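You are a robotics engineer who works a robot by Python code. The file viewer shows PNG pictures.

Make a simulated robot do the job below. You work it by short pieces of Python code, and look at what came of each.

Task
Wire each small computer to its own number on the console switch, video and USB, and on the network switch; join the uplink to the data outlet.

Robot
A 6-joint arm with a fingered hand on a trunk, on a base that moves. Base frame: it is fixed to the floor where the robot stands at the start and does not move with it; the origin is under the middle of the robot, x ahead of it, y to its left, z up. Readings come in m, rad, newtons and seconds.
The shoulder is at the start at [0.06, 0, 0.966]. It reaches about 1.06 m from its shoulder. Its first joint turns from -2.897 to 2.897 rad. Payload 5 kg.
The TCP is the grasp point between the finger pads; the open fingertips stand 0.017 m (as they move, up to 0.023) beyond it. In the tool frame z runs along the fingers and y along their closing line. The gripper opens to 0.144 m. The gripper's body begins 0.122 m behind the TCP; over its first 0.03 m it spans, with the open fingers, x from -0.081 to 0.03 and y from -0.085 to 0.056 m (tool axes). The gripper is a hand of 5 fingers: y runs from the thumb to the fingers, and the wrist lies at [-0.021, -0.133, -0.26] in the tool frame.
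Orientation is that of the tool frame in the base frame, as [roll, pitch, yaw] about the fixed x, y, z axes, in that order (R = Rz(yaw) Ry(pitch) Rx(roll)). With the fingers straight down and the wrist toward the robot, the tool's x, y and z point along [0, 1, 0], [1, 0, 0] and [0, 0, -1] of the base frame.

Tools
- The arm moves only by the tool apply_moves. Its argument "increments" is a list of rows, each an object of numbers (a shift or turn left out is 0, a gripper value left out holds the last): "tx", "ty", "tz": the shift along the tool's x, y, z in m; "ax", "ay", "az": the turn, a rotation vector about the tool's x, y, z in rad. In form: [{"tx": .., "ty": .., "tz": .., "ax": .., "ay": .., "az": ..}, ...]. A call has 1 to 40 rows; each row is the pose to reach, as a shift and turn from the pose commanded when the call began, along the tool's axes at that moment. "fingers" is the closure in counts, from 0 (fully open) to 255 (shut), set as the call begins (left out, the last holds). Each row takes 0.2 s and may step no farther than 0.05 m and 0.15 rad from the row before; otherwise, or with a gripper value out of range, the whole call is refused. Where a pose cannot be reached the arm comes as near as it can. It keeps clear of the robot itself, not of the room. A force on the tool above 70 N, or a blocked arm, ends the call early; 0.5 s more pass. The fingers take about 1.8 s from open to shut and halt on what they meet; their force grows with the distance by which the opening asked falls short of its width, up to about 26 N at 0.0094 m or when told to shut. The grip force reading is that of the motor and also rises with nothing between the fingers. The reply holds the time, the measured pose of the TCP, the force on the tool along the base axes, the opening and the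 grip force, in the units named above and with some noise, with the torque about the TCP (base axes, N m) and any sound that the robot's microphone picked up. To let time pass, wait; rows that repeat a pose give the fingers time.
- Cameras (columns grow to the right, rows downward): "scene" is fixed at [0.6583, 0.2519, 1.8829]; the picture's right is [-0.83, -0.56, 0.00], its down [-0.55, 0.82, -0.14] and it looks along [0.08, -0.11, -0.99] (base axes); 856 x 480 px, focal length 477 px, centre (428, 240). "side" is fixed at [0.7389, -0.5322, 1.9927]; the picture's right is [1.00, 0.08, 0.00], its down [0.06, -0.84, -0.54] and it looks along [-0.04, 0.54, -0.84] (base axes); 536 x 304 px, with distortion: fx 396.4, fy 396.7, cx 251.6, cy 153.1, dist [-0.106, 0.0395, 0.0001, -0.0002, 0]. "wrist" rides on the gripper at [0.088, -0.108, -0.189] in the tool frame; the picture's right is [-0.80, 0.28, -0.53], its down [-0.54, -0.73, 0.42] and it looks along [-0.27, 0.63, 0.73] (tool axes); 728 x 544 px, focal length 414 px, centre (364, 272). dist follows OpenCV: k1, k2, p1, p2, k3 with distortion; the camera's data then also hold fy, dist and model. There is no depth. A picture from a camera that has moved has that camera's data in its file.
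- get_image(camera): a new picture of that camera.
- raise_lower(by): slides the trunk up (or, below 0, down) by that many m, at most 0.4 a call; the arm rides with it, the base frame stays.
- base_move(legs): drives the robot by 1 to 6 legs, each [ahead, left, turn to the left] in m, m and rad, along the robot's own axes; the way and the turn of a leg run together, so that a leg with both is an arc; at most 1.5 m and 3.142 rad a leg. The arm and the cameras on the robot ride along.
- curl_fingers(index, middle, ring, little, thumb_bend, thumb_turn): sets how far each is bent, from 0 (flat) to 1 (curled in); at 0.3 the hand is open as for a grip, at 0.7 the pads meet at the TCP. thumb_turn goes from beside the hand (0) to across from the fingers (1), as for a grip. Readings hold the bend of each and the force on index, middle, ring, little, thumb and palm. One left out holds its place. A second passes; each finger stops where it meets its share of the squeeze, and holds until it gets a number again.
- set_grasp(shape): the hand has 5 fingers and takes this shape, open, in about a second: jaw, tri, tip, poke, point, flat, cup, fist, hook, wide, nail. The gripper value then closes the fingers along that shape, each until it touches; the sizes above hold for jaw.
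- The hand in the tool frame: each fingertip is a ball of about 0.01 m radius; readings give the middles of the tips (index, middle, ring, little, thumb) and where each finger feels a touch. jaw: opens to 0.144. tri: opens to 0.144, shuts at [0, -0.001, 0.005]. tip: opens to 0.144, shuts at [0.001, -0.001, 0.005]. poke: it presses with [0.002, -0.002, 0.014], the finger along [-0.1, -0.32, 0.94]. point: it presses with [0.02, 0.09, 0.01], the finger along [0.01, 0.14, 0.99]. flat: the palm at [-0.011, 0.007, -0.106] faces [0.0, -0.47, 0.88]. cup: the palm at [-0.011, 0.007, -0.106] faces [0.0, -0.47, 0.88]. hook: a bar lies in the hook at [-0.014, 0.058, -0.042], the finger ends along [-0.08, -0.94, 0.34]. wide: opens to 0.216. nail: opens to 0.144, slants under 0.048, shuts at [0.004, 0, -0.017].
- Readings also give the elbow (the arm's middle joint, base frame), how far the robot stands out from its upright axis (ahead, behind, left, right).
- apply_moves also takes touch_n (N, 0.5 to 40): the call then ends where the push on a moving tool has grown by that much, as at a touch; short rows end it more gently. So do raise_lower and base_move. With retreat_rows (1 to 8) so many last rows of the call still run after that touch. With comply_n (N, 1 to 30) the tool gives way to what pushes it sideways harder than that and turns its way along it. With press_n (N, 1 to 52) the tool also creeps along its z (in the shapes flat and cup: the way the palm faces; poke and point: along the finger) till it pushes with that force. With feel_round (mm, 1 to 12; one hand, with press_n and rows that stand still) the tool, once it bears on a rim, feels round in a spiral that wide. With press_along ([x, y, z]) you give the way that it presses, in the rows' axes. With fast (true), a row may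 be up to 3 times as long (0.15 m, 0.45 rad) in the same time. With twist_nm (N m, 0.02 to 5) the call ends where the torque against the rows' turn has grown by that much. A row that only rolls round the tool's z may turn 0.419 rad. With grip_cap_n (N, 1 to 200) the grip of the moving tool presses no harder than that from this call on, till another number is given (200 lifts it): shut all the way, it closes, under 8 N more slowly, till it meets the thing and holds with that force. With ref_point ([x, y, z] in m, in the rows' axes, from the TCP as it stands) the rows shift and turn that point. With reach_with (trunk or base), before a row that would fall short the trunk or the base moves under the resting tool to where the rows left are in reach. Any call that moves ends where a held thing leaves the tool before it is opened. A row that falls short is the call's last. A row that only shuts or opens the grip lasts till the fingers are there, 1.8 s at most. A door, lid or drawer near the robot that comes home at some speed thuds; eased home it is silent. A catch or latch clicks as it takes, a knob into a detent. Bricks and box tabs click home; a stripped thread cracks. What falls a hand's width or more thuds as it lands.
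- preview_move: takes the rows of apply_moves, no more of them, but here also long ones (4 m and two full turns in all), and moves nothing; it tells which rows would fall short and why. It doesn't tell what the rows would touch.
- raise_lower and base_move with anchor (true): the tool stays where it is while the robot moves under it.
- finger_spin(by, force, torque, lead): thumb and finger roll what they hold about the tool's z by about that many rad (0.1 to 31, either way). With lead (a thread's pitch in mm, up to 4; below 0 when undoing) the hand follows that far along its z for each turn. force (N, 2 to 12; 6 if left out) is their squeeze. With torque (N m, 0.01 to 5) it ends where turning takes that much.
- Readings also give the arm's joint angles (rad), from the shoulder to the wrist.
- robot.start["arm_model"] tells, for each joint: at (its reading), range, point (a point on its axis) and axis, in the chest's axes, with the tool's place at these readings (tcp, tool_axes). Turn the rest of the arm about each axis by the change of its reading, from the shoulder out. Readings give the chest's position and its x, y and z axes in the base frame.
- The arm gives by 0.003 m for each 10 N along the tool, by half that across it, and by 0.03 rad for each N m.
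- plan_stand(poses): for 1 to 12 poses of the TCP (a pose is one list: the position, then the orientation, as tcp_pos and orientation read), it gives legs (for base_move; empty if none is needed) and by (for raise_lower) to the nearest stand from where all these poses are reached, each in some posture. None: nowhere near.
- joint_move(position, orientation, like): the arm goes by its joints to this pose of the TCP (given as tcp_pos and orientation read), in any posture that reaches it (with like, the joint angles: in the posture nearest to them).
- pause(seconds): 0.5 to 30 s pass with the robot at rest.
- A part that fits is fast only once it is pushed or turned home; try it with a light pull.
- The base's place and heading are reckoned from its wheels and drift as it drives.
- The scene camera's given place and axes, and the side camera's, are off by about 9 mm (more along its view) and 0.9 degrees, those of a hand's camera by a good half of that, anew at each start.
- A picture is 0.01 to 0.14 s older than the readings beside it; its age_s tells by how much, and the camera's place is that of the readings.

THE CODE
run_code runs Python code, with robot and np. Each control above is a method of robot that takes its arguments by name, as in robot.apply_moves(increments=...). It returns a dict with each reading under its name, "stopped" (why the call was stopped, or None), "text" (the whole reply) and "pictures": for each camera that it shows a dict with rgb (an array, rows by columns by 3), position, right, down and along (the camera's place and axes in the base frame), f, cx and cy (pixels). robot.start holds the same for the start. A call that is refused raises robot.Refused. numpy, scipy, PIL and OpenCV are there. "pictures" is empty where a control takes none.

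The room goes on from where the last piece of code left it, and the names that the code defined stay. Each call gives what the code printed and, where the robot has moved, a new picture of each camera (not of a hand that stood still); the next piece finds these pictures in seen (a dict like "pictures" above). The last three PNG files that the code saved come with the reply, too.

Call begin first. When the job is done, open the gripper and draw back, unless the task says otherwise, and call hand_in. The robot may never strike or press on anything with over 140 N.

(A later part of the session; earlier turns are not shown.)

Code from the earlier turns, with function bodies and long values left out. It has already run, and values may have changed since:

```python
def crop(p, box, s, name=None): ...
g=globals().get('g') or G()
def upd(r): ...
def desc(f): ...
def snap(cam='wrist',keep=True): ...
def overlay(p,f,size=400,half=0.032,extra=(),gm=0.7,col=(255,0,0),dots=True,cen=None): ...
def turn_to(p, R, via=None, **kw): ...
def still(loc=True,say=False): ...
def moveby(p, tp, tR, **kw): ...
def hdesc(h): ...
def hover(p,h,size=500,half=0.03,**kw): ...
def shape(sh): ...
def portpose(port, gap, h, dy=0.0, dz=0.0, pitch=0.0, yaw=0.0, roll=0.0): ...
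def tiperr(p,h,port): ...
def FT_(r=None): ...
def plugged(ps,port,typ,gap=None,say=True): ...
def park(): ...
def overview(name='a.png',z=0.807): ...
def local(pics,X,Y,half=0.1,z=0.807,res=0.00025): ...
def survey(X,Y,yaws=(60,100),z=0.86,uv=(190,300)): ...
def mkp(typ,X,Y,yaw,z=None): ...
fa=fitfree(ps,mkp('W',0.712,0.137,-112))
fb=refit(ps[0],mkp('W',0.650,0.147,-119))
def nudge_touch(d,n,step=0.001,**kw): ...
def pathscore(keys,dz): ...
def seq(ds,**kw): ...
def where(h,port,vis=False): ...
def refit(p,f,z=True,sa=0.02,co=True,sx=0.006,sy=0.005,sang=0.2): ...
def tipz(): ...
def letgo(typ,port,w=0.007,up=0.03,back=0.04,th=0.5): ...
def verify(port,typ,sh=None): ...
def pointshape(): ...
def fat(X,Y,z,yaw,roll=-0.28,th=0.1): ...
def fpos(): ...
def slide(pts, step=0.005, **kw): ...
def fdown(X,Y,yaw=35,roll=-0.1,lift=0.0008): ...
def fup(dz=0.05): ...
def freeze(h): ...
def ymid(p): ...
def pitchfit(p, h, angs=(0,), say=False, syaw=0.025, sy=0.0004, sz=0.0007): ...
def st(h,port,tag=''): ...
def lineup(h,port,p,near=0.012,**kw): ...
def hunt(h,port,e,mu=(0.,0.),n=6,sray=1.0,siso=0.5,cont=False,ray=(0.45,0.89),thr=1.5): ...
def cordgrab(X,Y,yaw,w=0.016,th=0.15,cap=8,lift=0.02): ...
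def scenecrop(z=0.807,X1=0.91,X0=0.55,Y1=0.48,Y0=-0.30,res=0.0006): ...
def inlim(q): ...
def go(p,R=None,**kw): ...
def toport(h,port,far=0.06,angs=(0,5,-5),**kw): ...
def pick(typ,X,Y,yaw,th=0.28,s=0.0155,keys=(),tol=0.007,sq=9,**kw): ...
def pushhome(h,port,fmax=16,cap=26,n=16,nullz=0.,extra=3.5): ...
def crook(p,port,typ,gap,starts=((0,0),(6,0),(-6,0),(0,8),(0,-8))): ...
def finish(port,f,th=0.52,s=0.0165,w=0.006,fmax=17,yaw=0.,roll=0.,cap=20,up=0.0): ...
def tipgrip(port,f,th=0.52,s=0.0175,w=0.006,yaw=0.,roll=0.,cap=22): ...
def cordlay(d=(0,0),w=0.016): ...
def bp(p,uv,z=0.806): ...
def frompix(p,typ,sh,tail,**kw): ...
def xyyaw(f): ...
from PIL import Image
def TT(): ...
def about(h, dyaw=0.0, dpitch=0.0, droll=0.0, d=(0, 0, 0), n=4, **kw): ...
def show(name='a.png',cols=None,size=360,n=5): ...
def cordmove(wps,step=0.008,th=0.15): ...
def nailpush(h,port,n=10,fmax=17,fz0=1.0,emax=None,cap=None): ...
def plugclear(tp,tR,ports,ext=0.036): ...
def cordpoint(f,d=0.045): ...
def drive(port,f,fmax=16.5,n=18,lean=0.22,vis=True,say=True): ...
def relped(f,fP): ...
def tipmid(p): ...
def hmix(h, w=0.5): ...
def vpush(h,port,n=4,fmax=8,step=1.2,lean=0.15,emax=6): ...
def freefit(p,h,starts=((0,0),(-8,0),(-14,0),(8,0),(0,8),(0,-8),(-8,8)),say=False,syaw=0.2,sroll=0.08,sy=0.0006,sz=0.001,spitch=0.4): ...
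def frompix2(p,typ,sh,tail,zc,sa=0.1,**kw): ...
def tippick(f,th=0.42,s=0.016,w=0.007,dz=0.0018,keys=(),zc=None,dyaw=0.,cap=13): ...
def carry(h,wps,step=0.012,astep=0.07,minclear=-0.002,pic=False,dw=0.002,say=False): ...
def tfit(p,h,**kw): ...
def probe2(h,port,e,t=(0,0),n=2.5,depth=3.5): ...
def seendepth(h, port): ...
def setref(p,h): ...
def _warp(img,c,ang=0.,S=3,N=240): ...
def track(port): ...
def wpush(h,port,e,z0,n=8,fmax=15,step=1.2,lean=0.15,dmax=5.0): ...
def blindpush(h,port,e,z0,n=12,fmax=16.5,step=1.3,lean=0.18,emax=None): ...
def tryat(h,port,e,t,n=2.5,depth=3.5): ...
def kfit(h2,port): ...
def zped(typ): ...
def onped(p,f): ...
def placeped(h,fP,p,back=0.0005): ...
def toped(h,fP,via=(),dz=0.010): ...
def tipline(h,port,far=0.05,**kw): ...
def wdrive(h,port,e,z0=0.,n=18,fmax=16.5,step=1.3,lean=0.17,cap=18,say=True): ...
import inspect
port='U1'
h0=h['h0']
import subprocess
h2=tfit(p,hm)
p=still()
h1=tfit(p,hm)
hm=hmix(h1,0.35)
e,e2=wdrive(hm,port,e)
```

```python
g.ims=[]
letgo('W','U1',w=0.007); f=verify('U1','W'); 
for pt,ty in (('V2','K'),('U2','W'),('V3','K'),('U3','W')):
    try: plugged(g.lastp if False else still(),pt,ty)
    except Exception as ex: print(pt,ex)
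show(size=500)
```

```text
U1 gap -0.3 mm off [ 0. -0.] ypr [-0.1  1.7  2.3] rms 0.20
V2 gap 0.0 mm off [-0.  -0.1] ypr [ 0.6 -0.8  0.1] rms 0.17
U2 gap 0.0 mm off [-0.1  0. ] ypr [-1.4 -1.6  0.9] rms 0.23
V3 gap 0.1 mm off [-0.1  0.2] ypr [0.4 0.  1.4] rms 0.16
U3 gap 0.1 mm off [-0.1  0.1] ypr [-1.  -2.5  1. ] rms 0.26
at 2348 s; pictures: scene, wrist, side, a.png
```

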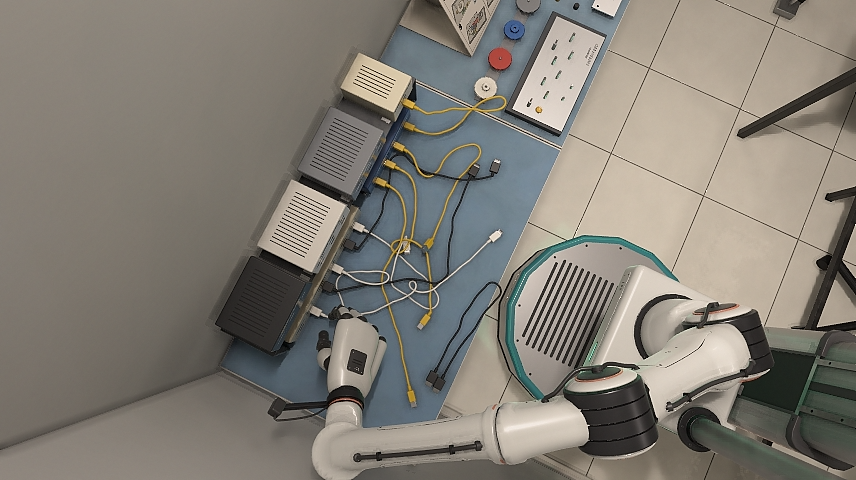

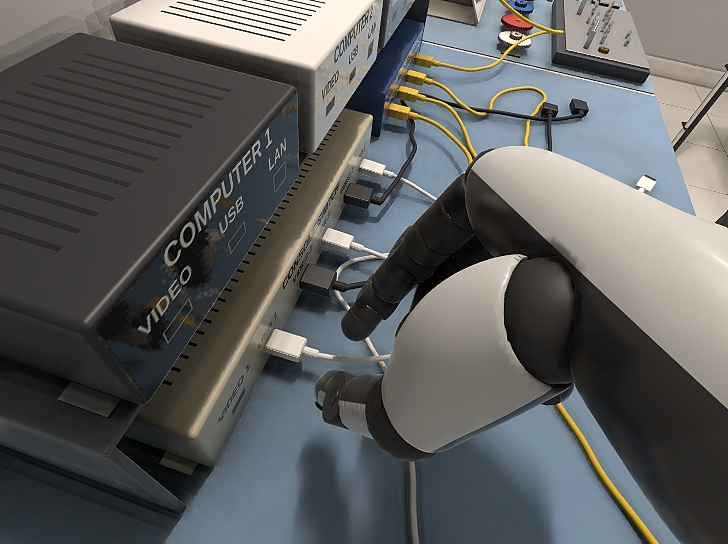

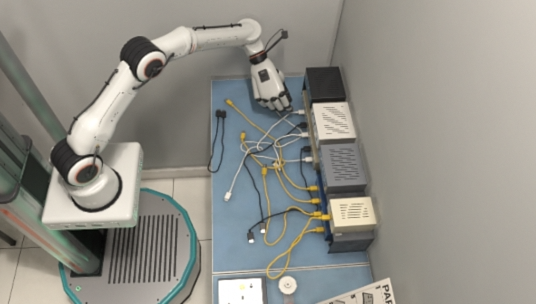

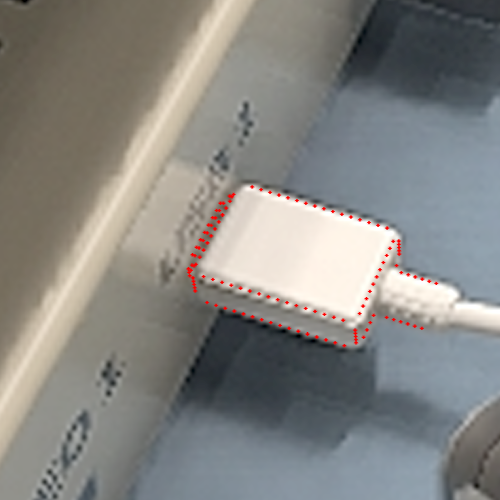

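```python
print(subprocess.run("grep -n -A12 'def park' lib*.py | tail -14; grep -n -A22 'def overview' lib*.py | tail -26; grep -n -A25 'def pick(' lib*.py | tail -30; grep -n -A14 'def local' lib*.py | tail -16",shell=True,capture_output=True,text=True).stdout)
park(); overview()
```

```text
lib22.py:2:def pick(typ,X,Y,yaw,th=0.28,s=0.0155,keys=(),tol=0.007,sq=9,**kw):
lib22.py-3-    f=mkp(typ,X,Y,yaw); rev=kw.get('rev',False)
lib22.py-4-    if g.shape!='nail':
lib22.py-5-        if g.p[2]<0.87: go(g.p+[0,0,0.88-g.p[2]],minclear=-0.04,say=False)
lib22.py-6-        shape('nail')
lib22.py-7-    tp,tR=graspose(f,th,s,rev=rev)
lib22.py-8-    print('trunk',round(trunk_for([(tp+[0,0,0.05],tR),(tp,tR)]+list(keys)),2))
lib22.py-9-    f=hoverplug(f,th=th,s=s,tol=tol,**kw); g.f=f
lib22.py-10-    h=grab(f,caps=(5,10),lift=0.012); g.cap=10
lib22.py-11-    if h is None: show(); raise RuntimeError('not down')
lib22.py-12-    if sq: squeeze(sq); h=check(h)
lib22.py-13-    return freeze(h)
lib22.py-14-
lib22.py-15-def pushhome(h,port,fmax=16,cap=26,n=16,nullz=0.,extra=3.5):
lib22.py-16-    g.snap=False; w0=g.r['width']; z0=None
lib22.py-17-    if cap and cap!=g.cap: fingers(c=255,rows=2,grip_cap_n=cap); g.cap=cap
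lib22.py-18-    e,_,_=where(h,port); z0=e[2]
lib22.py-19-    for k in range(n):
lib22.py-20-        F=FT_(); d=np.clip(F[1:]*0.4,-0.6,0.6)
lib22.py-21-        if not nullz: d[1]=np.clip((min(z0,0.5)-e[2])*0.5,-0.5,0.5)
lib22.py-22-        seq([(1.4,*d)]*4); e=st(h,port,'push')
lib22.py-23-        if FT_()[0]<-(fmax if g.snap else fmax+3) or e[0]>h['D'][3]*1000+extra: break
lib22.py-24-        if g.r['width']<w0-0.002 or g.r['finger forces'][0]<1: print('GRIP CHANGED'); break
lib22.py-25-    return g.snap
lib22.py-26-
lib22.py-27-def finish(port,f,th=0.52,s=0.0165,w=0.006,fmax=17,yaw=0.,roll=0.,cap=24,level=True):
lib13.py:4:def local(pics,X,Y,half=0.1,z=0.807,res=0.00025):
lib13.py-5-    return topmap(pics,z,X+half,X-half,Y+half,Y-half,res,tick=0.02)
lib13.py-6-def survey(X,Y,yaws=(60,100),z=0.86,uv=(190,300)):
lib13.py-7-    out=[]
lib13.py-8-    for yw in yaws:
lib13.py-9-        R=RV(np.radians(yw),0.4); pt=aim((X,Y,0.805),R,uv=uv,ztcp=z)
lib13.py-10-        if g.p[2]<0.85: go(g.p+[0,0,0.86-g.p[2]],minclear=-0.03,say=False)
lib13.py-11-        turn_to(t2b(pt),R,say=False,minclear=0.008); out.append(still())
lib13.py-12-    return out
lib13.py-13-def mkp(typ,X,Y,yaw,z=None):
lib13.py-14-    pos,R=flat(X,Y,np.radians(yaw),typ)
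lib13.py-15-    if z: pos[2]=z
lib13.py-16-    return dict(pos=pos,R=R,typ=typ,D=g.DIM[typ])
lib13.py-17-def fitfree(ps,f,sx=0.008,sy=0.008,sang=0.3,sa=0.15,sz=0.003):
lib13.py-18-    occs=[focc(q,*toolof(q)) for q in ps]; f=dict(f); f['D']=g.DIM[f['typ']]
at 2354 s; pictures: scene, wrist, side, a.png
```

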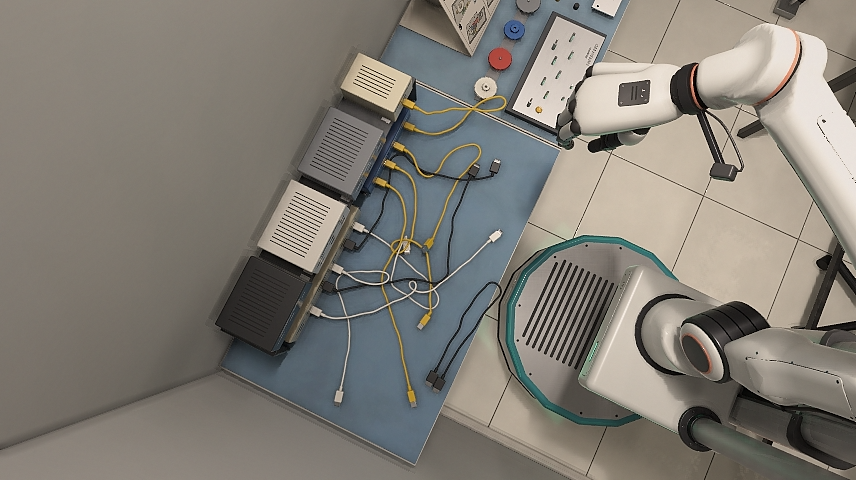

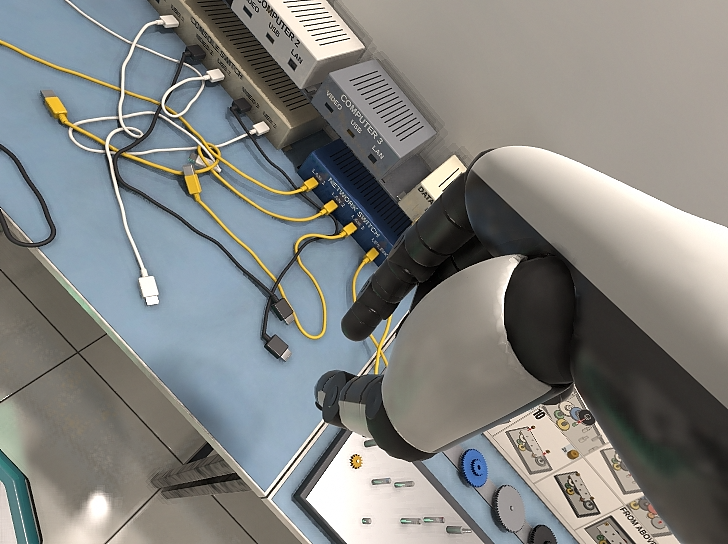

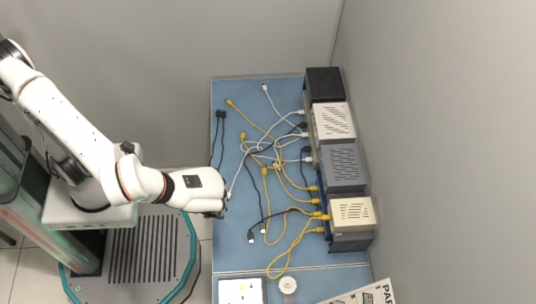

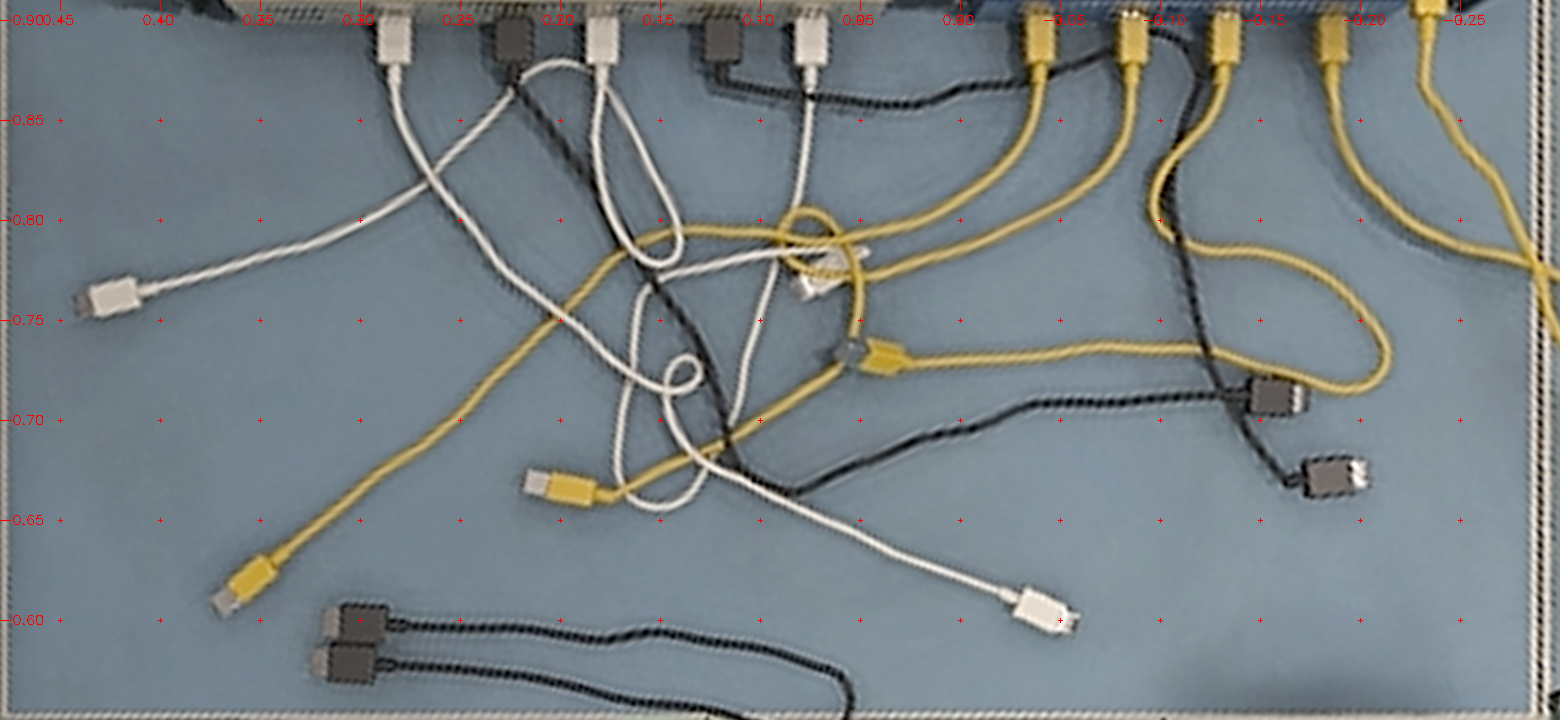

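```python
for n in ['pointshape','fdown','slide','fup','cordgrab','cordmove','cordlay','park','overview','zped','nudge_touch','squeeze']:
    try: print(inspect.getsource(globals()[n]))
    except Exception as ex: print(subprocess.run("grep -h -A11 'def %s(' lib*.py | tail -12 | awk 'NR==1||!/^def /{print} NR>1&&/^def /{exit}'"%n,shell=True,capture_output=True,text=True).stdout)
```

```text
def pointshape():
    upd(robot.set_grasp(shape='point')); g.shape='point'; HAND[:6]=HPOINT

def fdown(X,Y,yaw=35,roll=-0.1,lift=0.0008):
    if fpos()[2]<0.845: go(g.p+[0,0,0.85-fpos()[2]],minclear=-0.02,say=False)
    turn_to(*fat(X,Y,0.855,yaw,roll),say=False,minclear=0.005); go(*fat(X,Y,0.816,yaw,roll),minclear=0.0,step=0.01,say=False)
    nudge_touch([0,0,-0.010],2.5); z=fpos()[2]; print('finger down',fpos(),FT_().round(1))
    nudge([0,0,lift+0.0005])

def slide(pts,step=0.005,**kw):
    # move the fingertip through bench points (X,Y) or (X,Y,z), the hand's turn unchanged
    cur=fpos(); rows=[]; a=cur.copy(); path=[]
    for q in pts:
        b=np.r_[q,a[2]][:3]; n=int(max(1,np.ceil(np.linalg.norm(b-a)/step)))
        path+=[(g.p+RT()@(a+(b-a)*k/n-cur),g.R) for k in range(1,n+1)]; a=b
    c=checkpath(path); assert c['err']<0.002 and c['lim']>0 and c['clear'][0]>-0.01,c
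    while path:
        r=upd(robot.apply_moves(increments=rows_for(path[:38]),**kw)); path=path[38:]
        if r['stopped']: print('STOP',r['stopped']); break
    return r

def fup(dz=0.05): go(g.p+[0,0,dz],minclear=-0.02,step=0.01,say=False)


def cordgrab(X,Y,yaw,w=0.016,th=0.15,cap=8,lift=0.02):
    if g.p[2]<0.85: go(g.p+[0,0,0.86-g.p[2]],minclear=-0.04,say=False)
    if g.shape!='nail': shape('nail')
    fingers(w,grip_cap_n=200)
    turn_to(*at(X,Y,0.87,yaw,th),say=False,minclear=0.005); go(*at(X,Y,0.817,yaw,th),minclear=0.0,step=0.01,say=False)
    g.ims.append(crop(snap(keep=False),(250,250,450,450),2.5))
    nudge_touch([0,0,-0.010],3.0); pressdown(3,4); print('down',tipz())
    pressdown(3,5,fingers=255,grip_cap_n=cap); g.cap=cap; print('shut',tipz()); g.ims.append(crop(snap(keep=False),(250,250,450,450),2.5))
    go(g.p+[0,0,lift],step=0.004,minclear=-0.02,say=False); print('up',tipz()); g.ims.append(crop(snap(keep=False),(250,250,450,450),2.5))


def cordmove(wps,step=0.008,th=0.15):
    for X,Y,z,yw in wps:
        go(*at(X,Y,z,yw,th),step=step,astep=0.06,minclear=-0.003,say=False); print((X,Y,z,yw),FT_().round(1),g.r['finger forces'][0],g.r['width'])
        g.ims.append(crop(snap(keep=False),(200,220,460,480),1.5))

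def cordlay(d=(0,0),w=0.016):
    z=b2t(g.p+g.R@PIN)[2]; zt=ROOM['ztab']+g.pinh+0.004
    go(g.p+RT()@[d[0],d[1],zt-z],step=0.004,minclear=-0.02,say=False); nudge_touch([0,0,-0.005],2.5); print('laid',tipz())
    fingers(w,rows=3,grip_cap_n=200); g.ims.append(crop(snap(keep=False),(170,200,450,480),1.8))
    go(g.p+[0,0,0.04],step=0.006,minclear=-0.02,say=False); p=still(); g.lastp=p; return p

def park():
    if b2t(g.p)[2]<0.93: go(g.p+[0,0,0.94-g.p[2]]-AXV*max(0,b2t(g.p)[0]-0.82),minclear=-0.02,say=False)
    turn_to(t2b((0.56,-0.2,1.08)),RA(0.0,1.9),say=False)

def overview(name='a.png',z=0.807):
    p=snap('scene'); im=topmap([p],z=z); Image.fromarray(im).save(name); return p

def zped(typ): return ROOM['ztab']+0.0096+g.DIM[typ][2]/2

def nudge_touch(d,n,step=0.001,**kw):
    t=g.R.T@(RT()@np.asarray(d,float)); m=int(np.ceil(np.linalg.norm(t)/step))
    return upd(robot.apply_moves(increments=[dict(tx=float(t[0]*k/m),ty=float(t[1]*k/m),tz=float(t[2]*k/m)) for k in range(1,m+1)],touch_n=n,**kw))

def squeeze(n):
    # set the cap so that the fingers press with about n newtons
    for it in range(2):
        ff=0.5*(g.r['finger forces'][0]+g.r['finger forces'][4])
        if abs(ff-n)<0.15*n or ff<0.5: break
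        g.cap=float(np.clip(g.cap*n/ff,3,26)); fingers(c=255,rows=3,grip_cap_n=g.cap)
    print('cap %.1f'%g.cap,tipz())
at 2354 s; pictures: none, as the robot has not moved
```

```python
print(subprocess.run("grep -h -A5 'def fat(' lib*.py | tail -6; grep -h -A3 'def fpos(' lib*.py | tail -4",shell=True,capture_output=True,text=True).stdout)
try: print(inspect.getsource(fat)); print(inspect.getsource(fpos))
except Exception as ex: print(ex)
pointshape()
turn_to(*fat(0.60,0.298,0.86,88,-0.1),say=False,minclear=0.005)
p=still(); 
fa=refit(p,mkp('K',0.598,0.312,88)); fb=refit(p,mkp('K',0.578,0.315,88)); print(desc(fa),desc(fb))
g.ims=[overlay(p,fa,500,0.05),overlay(p,fb,500,0.05)]; show(size=500)
```

```text
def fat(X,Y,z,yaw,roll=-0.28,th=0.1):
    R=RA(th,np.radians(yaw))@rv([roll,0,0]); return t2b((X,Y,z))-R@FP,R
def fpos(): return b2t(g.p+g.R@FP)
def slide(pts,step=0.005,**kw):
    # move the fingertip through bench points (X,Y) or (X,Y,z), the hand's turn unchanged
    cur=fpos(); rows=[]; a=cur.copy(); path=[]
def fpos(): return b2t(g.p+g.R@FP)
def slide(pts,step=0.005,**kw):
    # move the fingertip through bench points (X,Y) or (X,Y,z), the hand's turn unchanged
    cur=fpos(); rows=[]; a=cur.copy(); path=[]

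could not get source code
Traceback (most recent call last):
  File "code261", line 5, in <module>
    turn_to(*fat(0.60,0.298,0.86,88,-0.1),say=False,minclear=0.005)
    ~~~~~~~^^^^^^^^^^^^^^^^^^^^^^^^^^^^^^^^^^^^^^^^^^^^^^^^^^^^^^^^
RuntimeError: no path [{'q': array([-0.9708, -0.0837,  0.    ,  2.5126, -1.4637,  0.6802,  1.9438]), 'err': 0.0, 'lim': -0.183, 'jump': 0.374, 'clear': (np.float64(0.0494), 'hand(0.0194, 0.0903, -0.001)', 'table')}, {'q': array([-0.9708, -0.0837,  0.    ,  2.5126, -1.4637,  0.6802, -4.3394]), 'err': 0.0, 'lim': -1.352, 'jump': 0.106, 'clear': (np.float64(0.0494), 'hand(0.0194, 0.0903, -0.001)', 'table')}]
at 2356 s; pictures: scene, wrist, side
```

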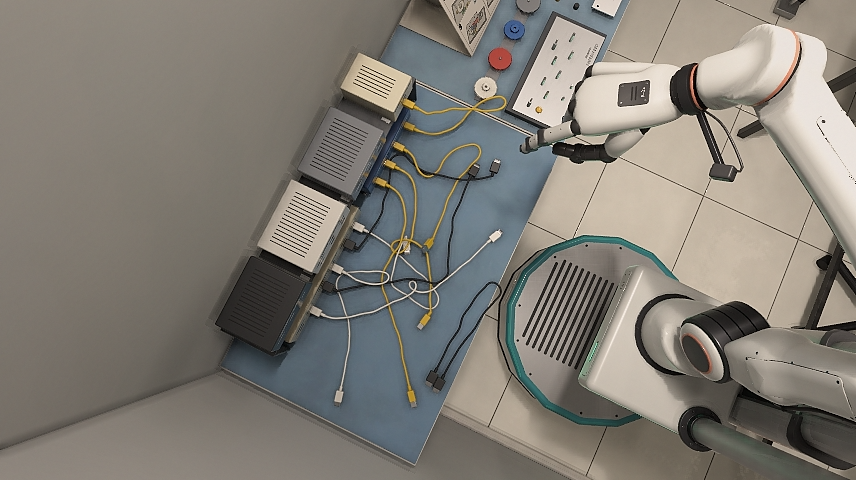

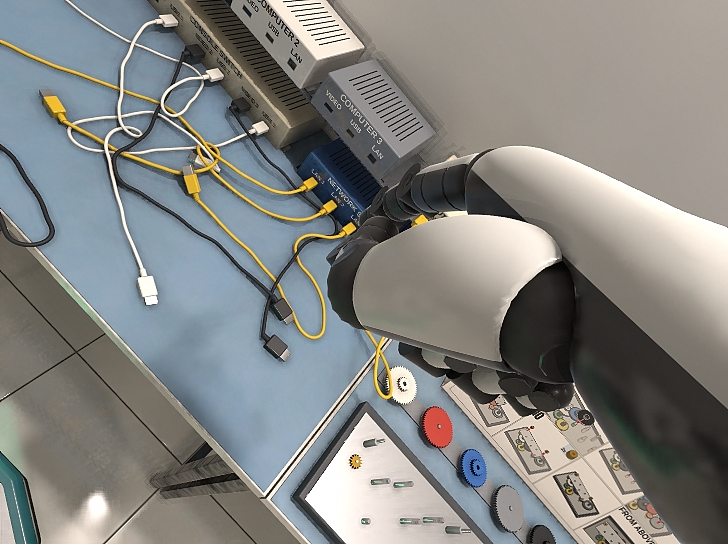

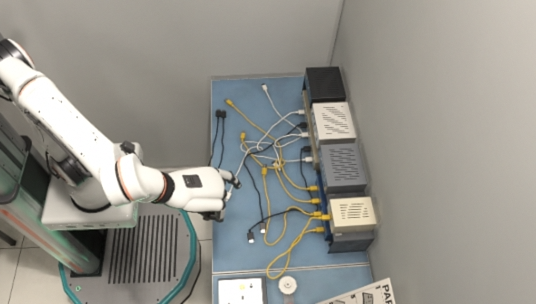

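```python
print(subprocess.run("grep -h -A14 'def pathscore(' lib*.py | tail -15",shell=True,capture_output=True,text=True).stdout)
for yw in (50,70,90,110,130,150,170,190):
    keys=[fat(0.60,0.298,0.86,yw,-0.1),fat(0.598,0.298,0.82,yw,-0.1),fat(0.64,0.26,0.82,yw,-0.1)]
    print(yw,[(z,round(pathscore(keys,z-g.cp[2]),2)) for z in (0.75,0.82,0.87,0.92,0.97,1.02)])
```

```text
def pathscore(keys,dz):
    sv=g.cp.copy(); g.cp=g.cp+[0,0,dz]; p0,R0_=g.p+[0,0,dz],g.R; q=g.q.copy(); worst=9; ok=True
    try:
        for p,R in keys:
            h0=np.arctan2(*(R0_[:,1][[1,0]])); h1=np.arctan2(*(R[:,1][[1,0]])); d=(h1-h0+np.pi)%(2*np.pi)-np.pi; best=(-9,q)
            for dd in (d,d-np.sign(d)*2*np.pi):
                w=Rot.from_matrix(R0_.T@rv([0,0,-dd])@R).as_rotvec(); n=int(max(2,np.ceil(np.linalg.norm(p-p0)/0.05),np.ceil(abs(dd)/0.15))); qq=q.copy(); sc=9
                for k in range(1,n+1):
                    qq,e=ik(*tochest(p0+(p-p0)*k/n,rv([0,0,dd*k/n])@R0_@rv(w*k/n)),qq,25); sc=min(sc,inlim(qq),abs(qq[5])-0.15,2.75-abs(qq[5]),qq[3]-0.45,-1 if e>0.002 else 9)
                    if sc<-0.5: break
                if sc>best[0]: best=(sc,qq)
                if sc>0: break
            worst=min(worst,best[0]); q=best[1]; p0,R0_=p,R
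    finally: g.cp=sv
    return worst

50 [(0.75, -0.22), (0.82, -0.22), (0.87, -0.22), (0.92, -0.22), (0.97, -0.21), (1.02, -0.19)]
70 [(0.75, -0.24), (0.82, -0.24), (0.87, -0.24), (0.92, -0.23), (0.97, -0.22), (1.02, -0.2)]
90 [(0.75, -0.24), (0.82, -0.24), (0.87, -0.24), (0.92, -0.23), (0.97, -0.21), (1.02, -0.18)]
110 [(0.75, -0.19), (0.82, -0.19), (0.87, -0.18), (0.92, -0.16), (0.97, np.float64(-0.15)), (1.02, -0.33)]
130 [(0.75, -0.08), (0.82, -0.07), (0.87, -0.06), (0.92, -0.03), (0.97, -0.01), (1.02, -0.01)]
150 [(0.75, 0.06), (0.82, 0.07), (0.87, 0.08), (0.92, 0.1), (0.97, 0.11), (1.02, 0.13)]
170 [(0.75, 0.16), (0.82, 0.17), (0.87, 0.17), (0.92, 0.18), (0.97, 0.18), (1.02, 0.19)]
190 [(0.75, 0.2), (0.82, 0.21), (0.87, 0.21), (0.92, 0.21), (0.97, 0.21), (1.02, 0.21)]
at 2356 s; pictures: none, as the robot has not moved
```

```python
turn_to(*fat(0.60,0.298,0.86,175,-0.1),say=False,minclear=0.005)
p=still(); 
fa=refit(p,mkp('K',0.598,0.312,88)); fb=refit(p,mkp('K',0.578,0.315,88)); print(desc(fa),desc(fb))
g.ims=[overlay(p,fa,500,0.05),overlay(p,fb,500,0.05)]; show(size=500)
```

```text
K pos [0.6001 0.3108 0.8059] yaw/pitch/roll [91.3  0.3  0.2] n 1 rms 0.12 sd [0.48 0.42 0.3 ] K pos [0.5791 0.3164 0.8059] yaw/pitch/roll [86.5  0.5 -0.1] n 1 rms 0.11 sd [0.28 0.4  0.3 ]
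at 2360 s; pictures: scene, wrist, side, a.png
```

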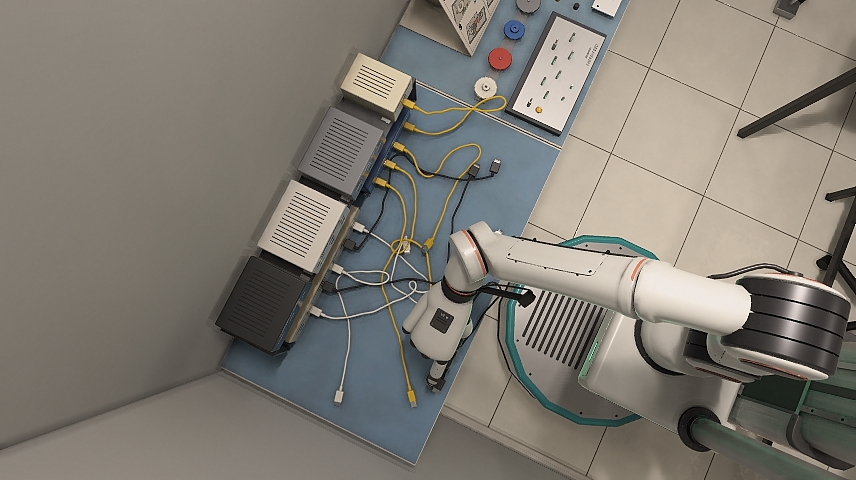

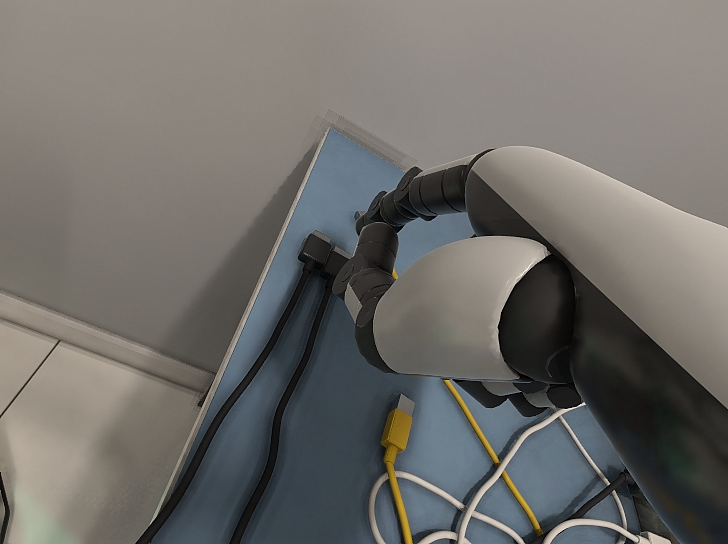

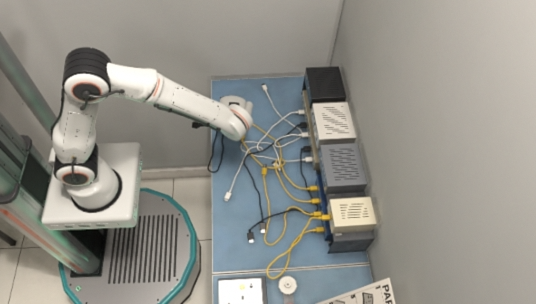

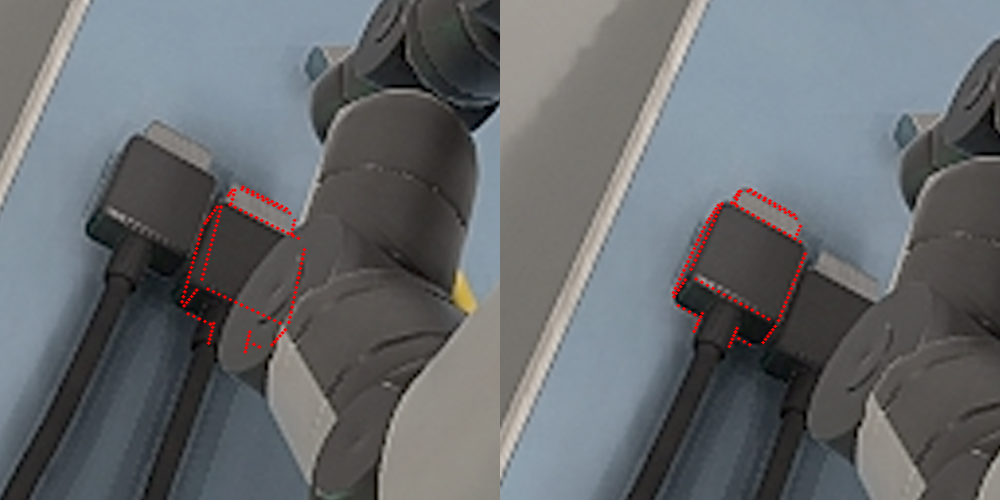

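```python
go(*fat(0.599,0.298,0.828,175,-0.1),minclear=0.0,step=0.008,say=False)
nudge_touch([0,0,-0.010],2.0); upd(robot.pause(seconds=0.5)); print(fpos(),FT_().round(1),g.r['finger forces'],g.r['touch'][0])
g.ims=[crop(snap(keep=False),(280,170,460,350),2.5)]
slide([(0.611,0.294)],step=0.002); upd(robot.pause(seconds=0.5)); print(fpos(),FT_().round(1),g.r['finger forces'])
g.ims.append(crop(snap(keep=False),(280,170,460,350),2.5)); show(size=450)
```

```text
[0.5994 0.298  0.82  ] [-0.6  0.4  2.1] [1.9, 0.0, 0.0, 0.1, 0.0, 0.1] [0.0188, 0.0868, 0.0078]
[0.6105 0.2945 0.8204] [-0.5  0.2  2.9] [2.7, 0.0, 0.1, 0.1, 0.0, 0.0]
at 2367 s; pictures: scene, wrist, side, a.png
```

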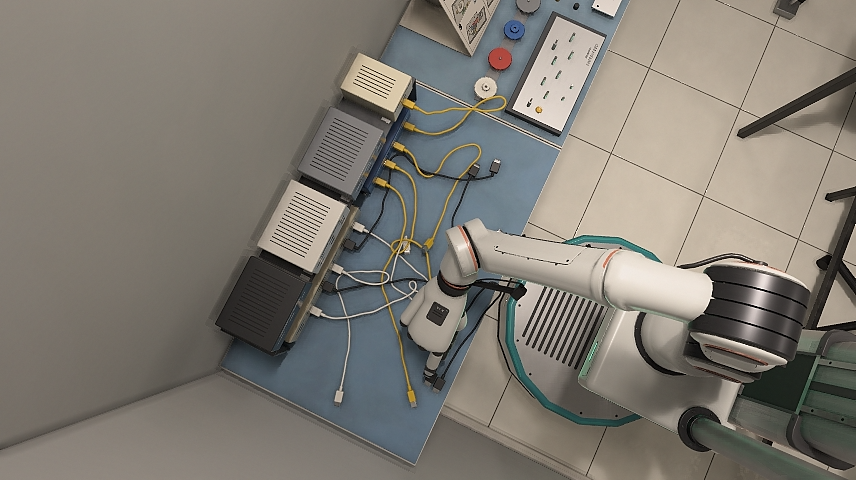

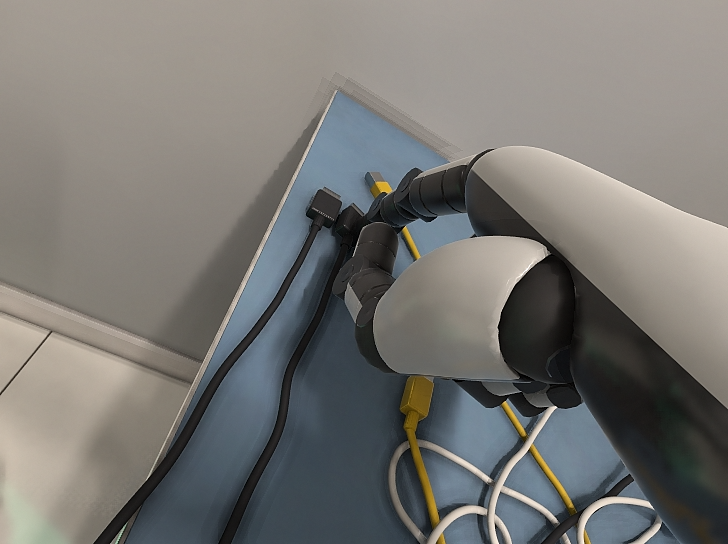

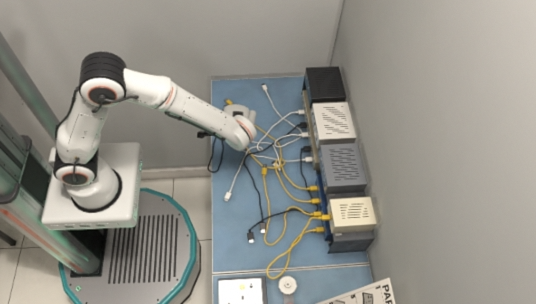

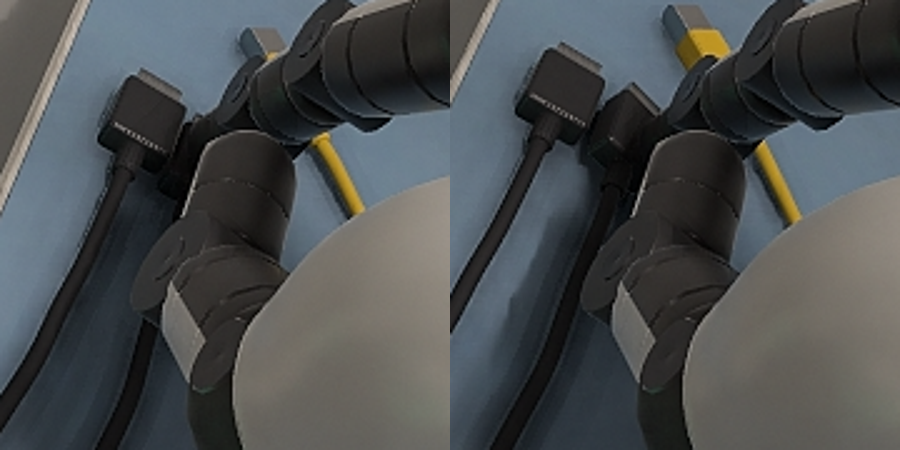

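```python
slide([(0.605,0.296,0.8215),(0.603,0.296,0.826)],step=0.002); fup(0.035)
p=still(); g.ims=[crop(p,(270,170,450,350),3)]; show(size=540)
```

```text
at 2370 s; pictures: scene, wrist, side, a.png
```

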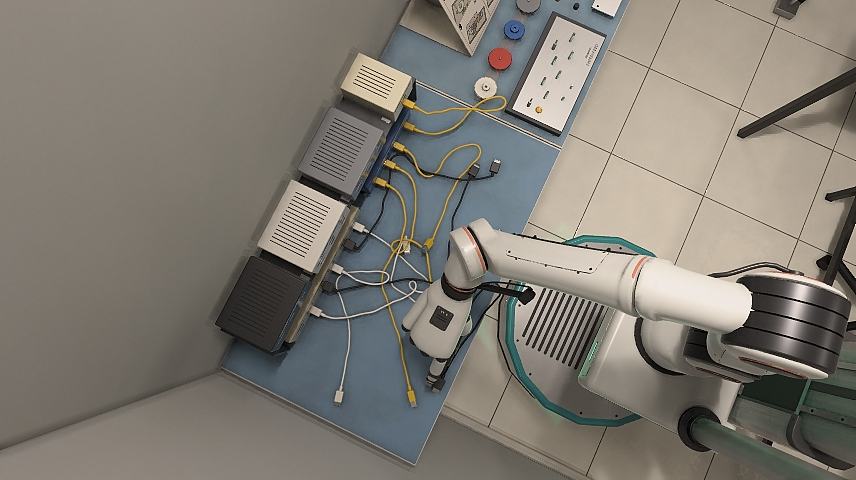

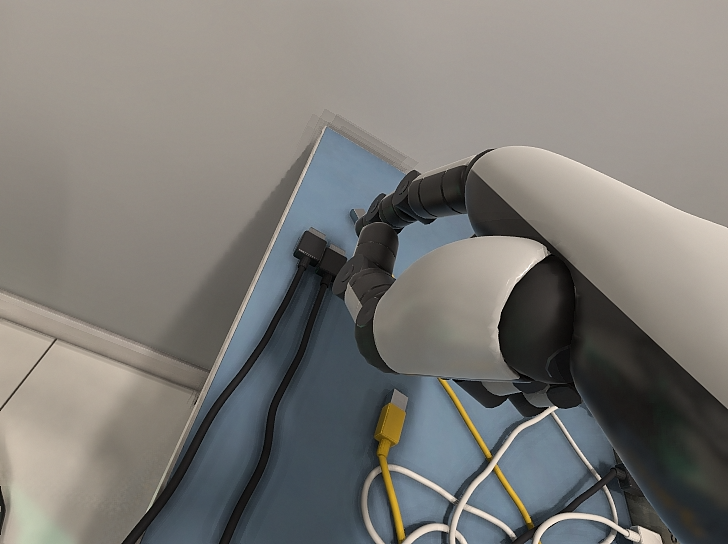

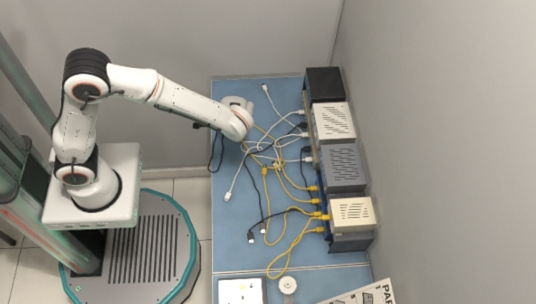

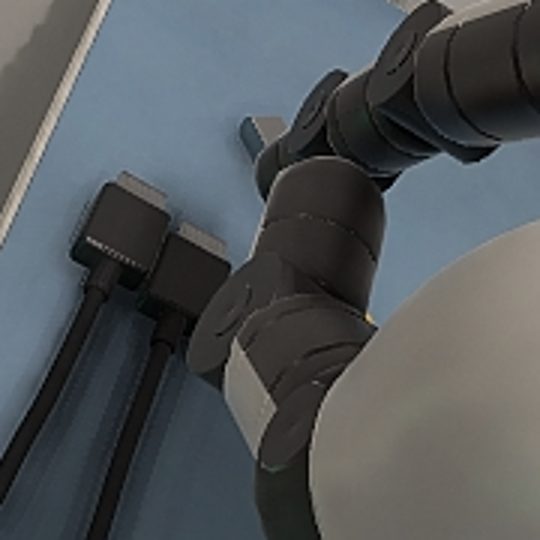

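```python
fdown(0.579,0.175,yaw=175)
slide([(0.605,0.20),(0.612,0.245),(0.63,0.25)],step=0.003)
p=still(); g.ims=[crop(p,(200,130,500,430),1.8)]; print(FT_().round(1)); show(size=540)
```

```text
finger down [0.5798 0.1764 0.8087] [-0.  -0.1  0. ]
[-0.3  0.1 -0.1]
at 2384 s; pictures: scene, wrist, side, a.png
```

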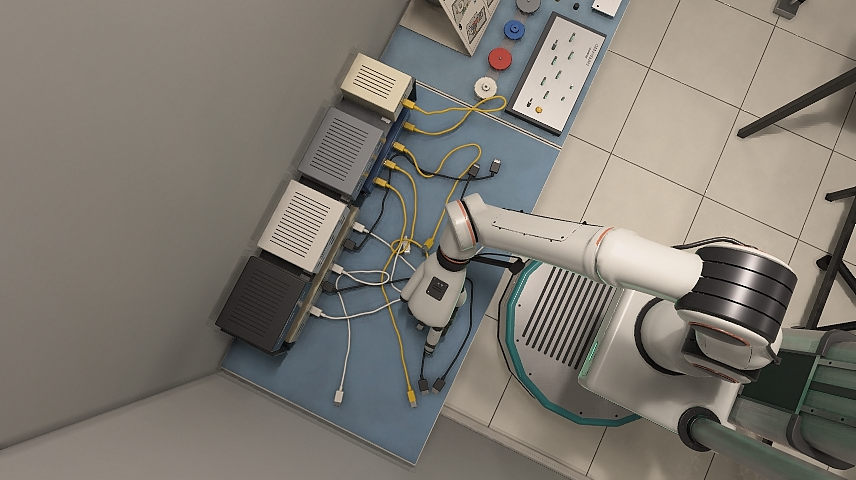

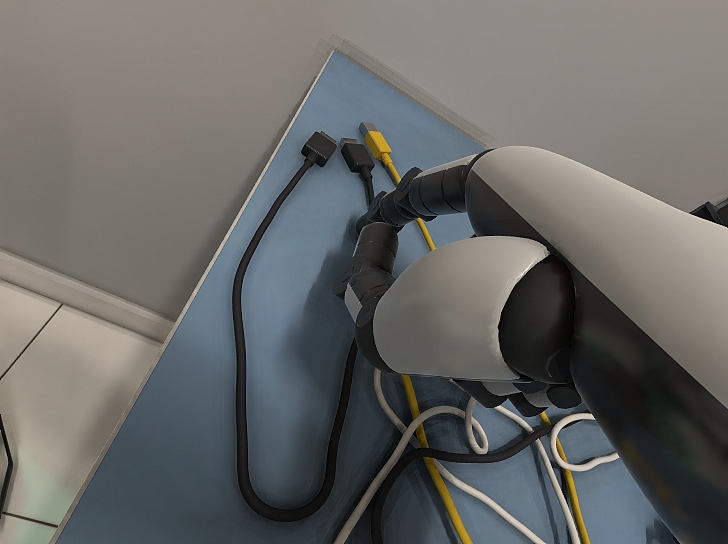

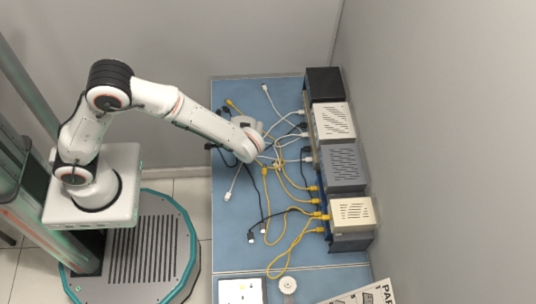

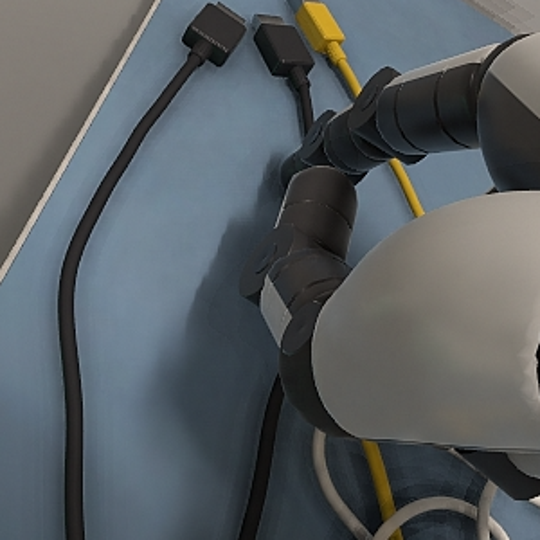

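```python
slide([(0.622,0.25)]); fup(0.05); shape('nail')
ps=survey(0.63,0.29,yaws=(110,))
Image.fromarray(local(ps,0.64,0.27,0.12)).save('a.png')
```

```text
at 2392 s; pictures: scene, wrist, side, a.png
```

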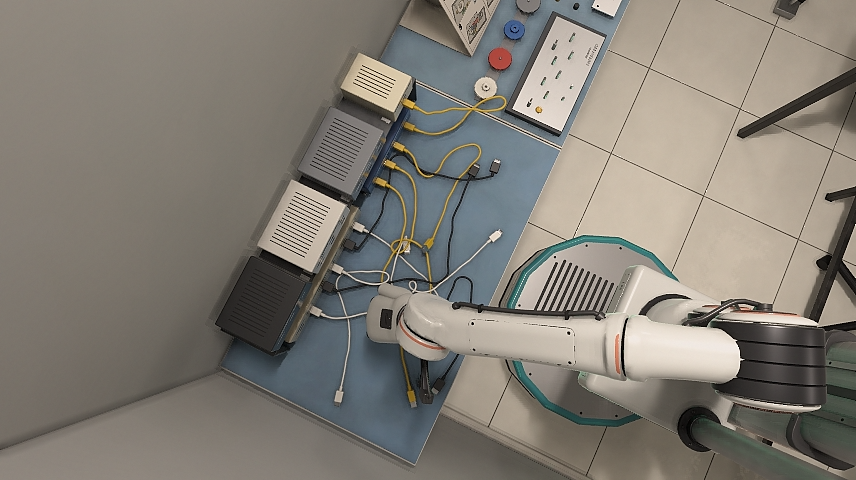

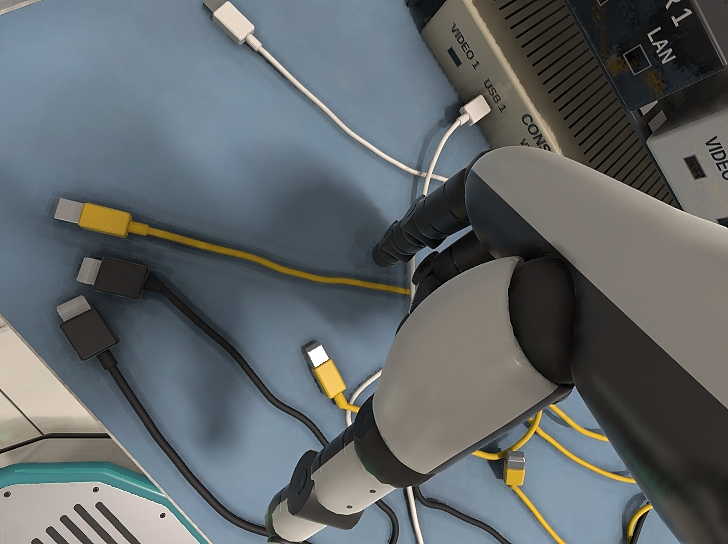

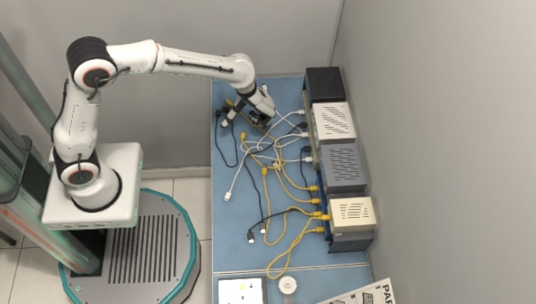

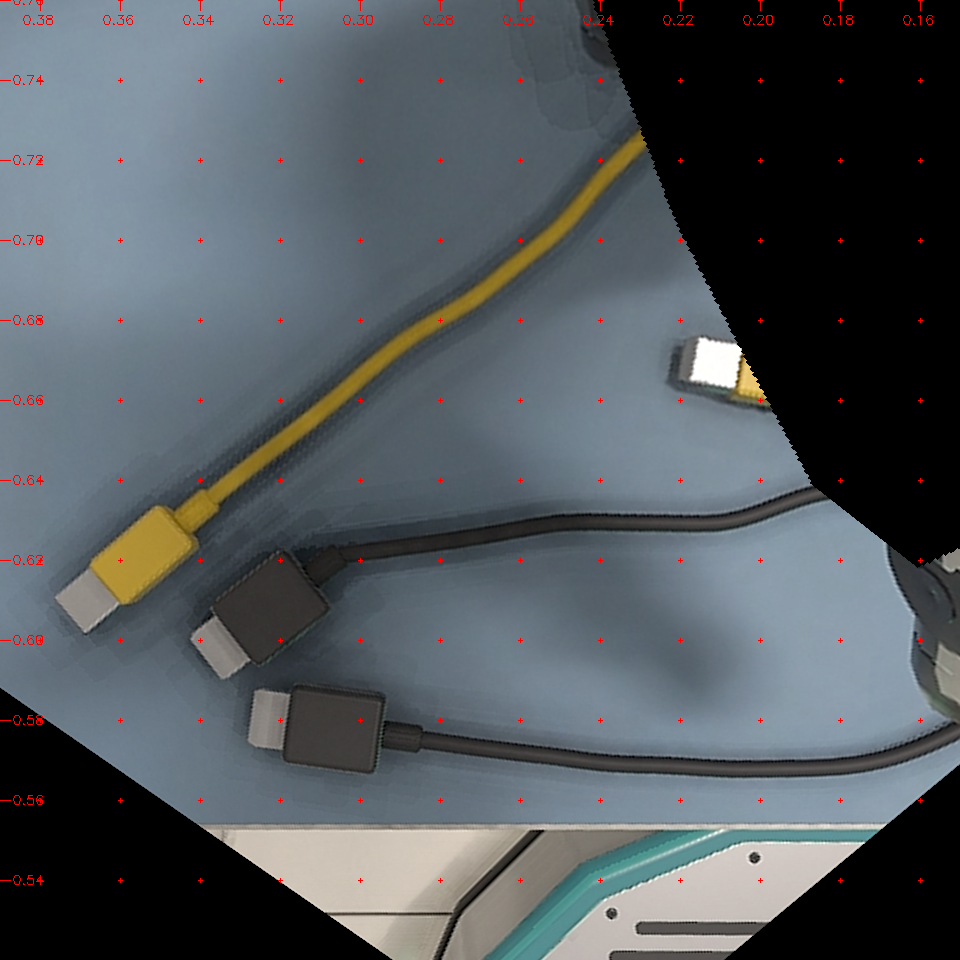

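```python
g.ims=[]
cordgrab(0.6265,0.272,95,w=0.013,lift=0.03)
cordmove([(0.635,0.27,0.86,95),(0.69,0.29,0.86,70)]); show(size=400)
```

```text
down t 2403.5 ballz [ 9.4 11. ] touch-tip [[-1.9, 0.3, 10.0], [-5.8, 9.4, 10.6]] ff 1.4 1.7 F [0.1 0.2 3.8] w 0.0129
shut t 2405.0 ballz [ 9.1 10.5] touch-tip [[-1.5, 0.3, 8.6], [-5.1, 8.0, 11.6]] ff 1.5 2.9 F [ 0.9 -0.3  3.8] w 0.0002
up t 2407.6 ballz [36.7 38.1] touch-tip [None, None] ff 0.0 0.0 F [ 0.7 -0.3 -0.2] w 0.0002
(0.635, 0.27, 0.86, 95) [ 0.1  0.2 -1.1] 0.0 0.0002
(0.69, 0.29, 0.86, 70) [-0.4  0.1 -0.1] 0.0 0.0002
at 2411 s; pictures: scene, wrist, side, a.png
```

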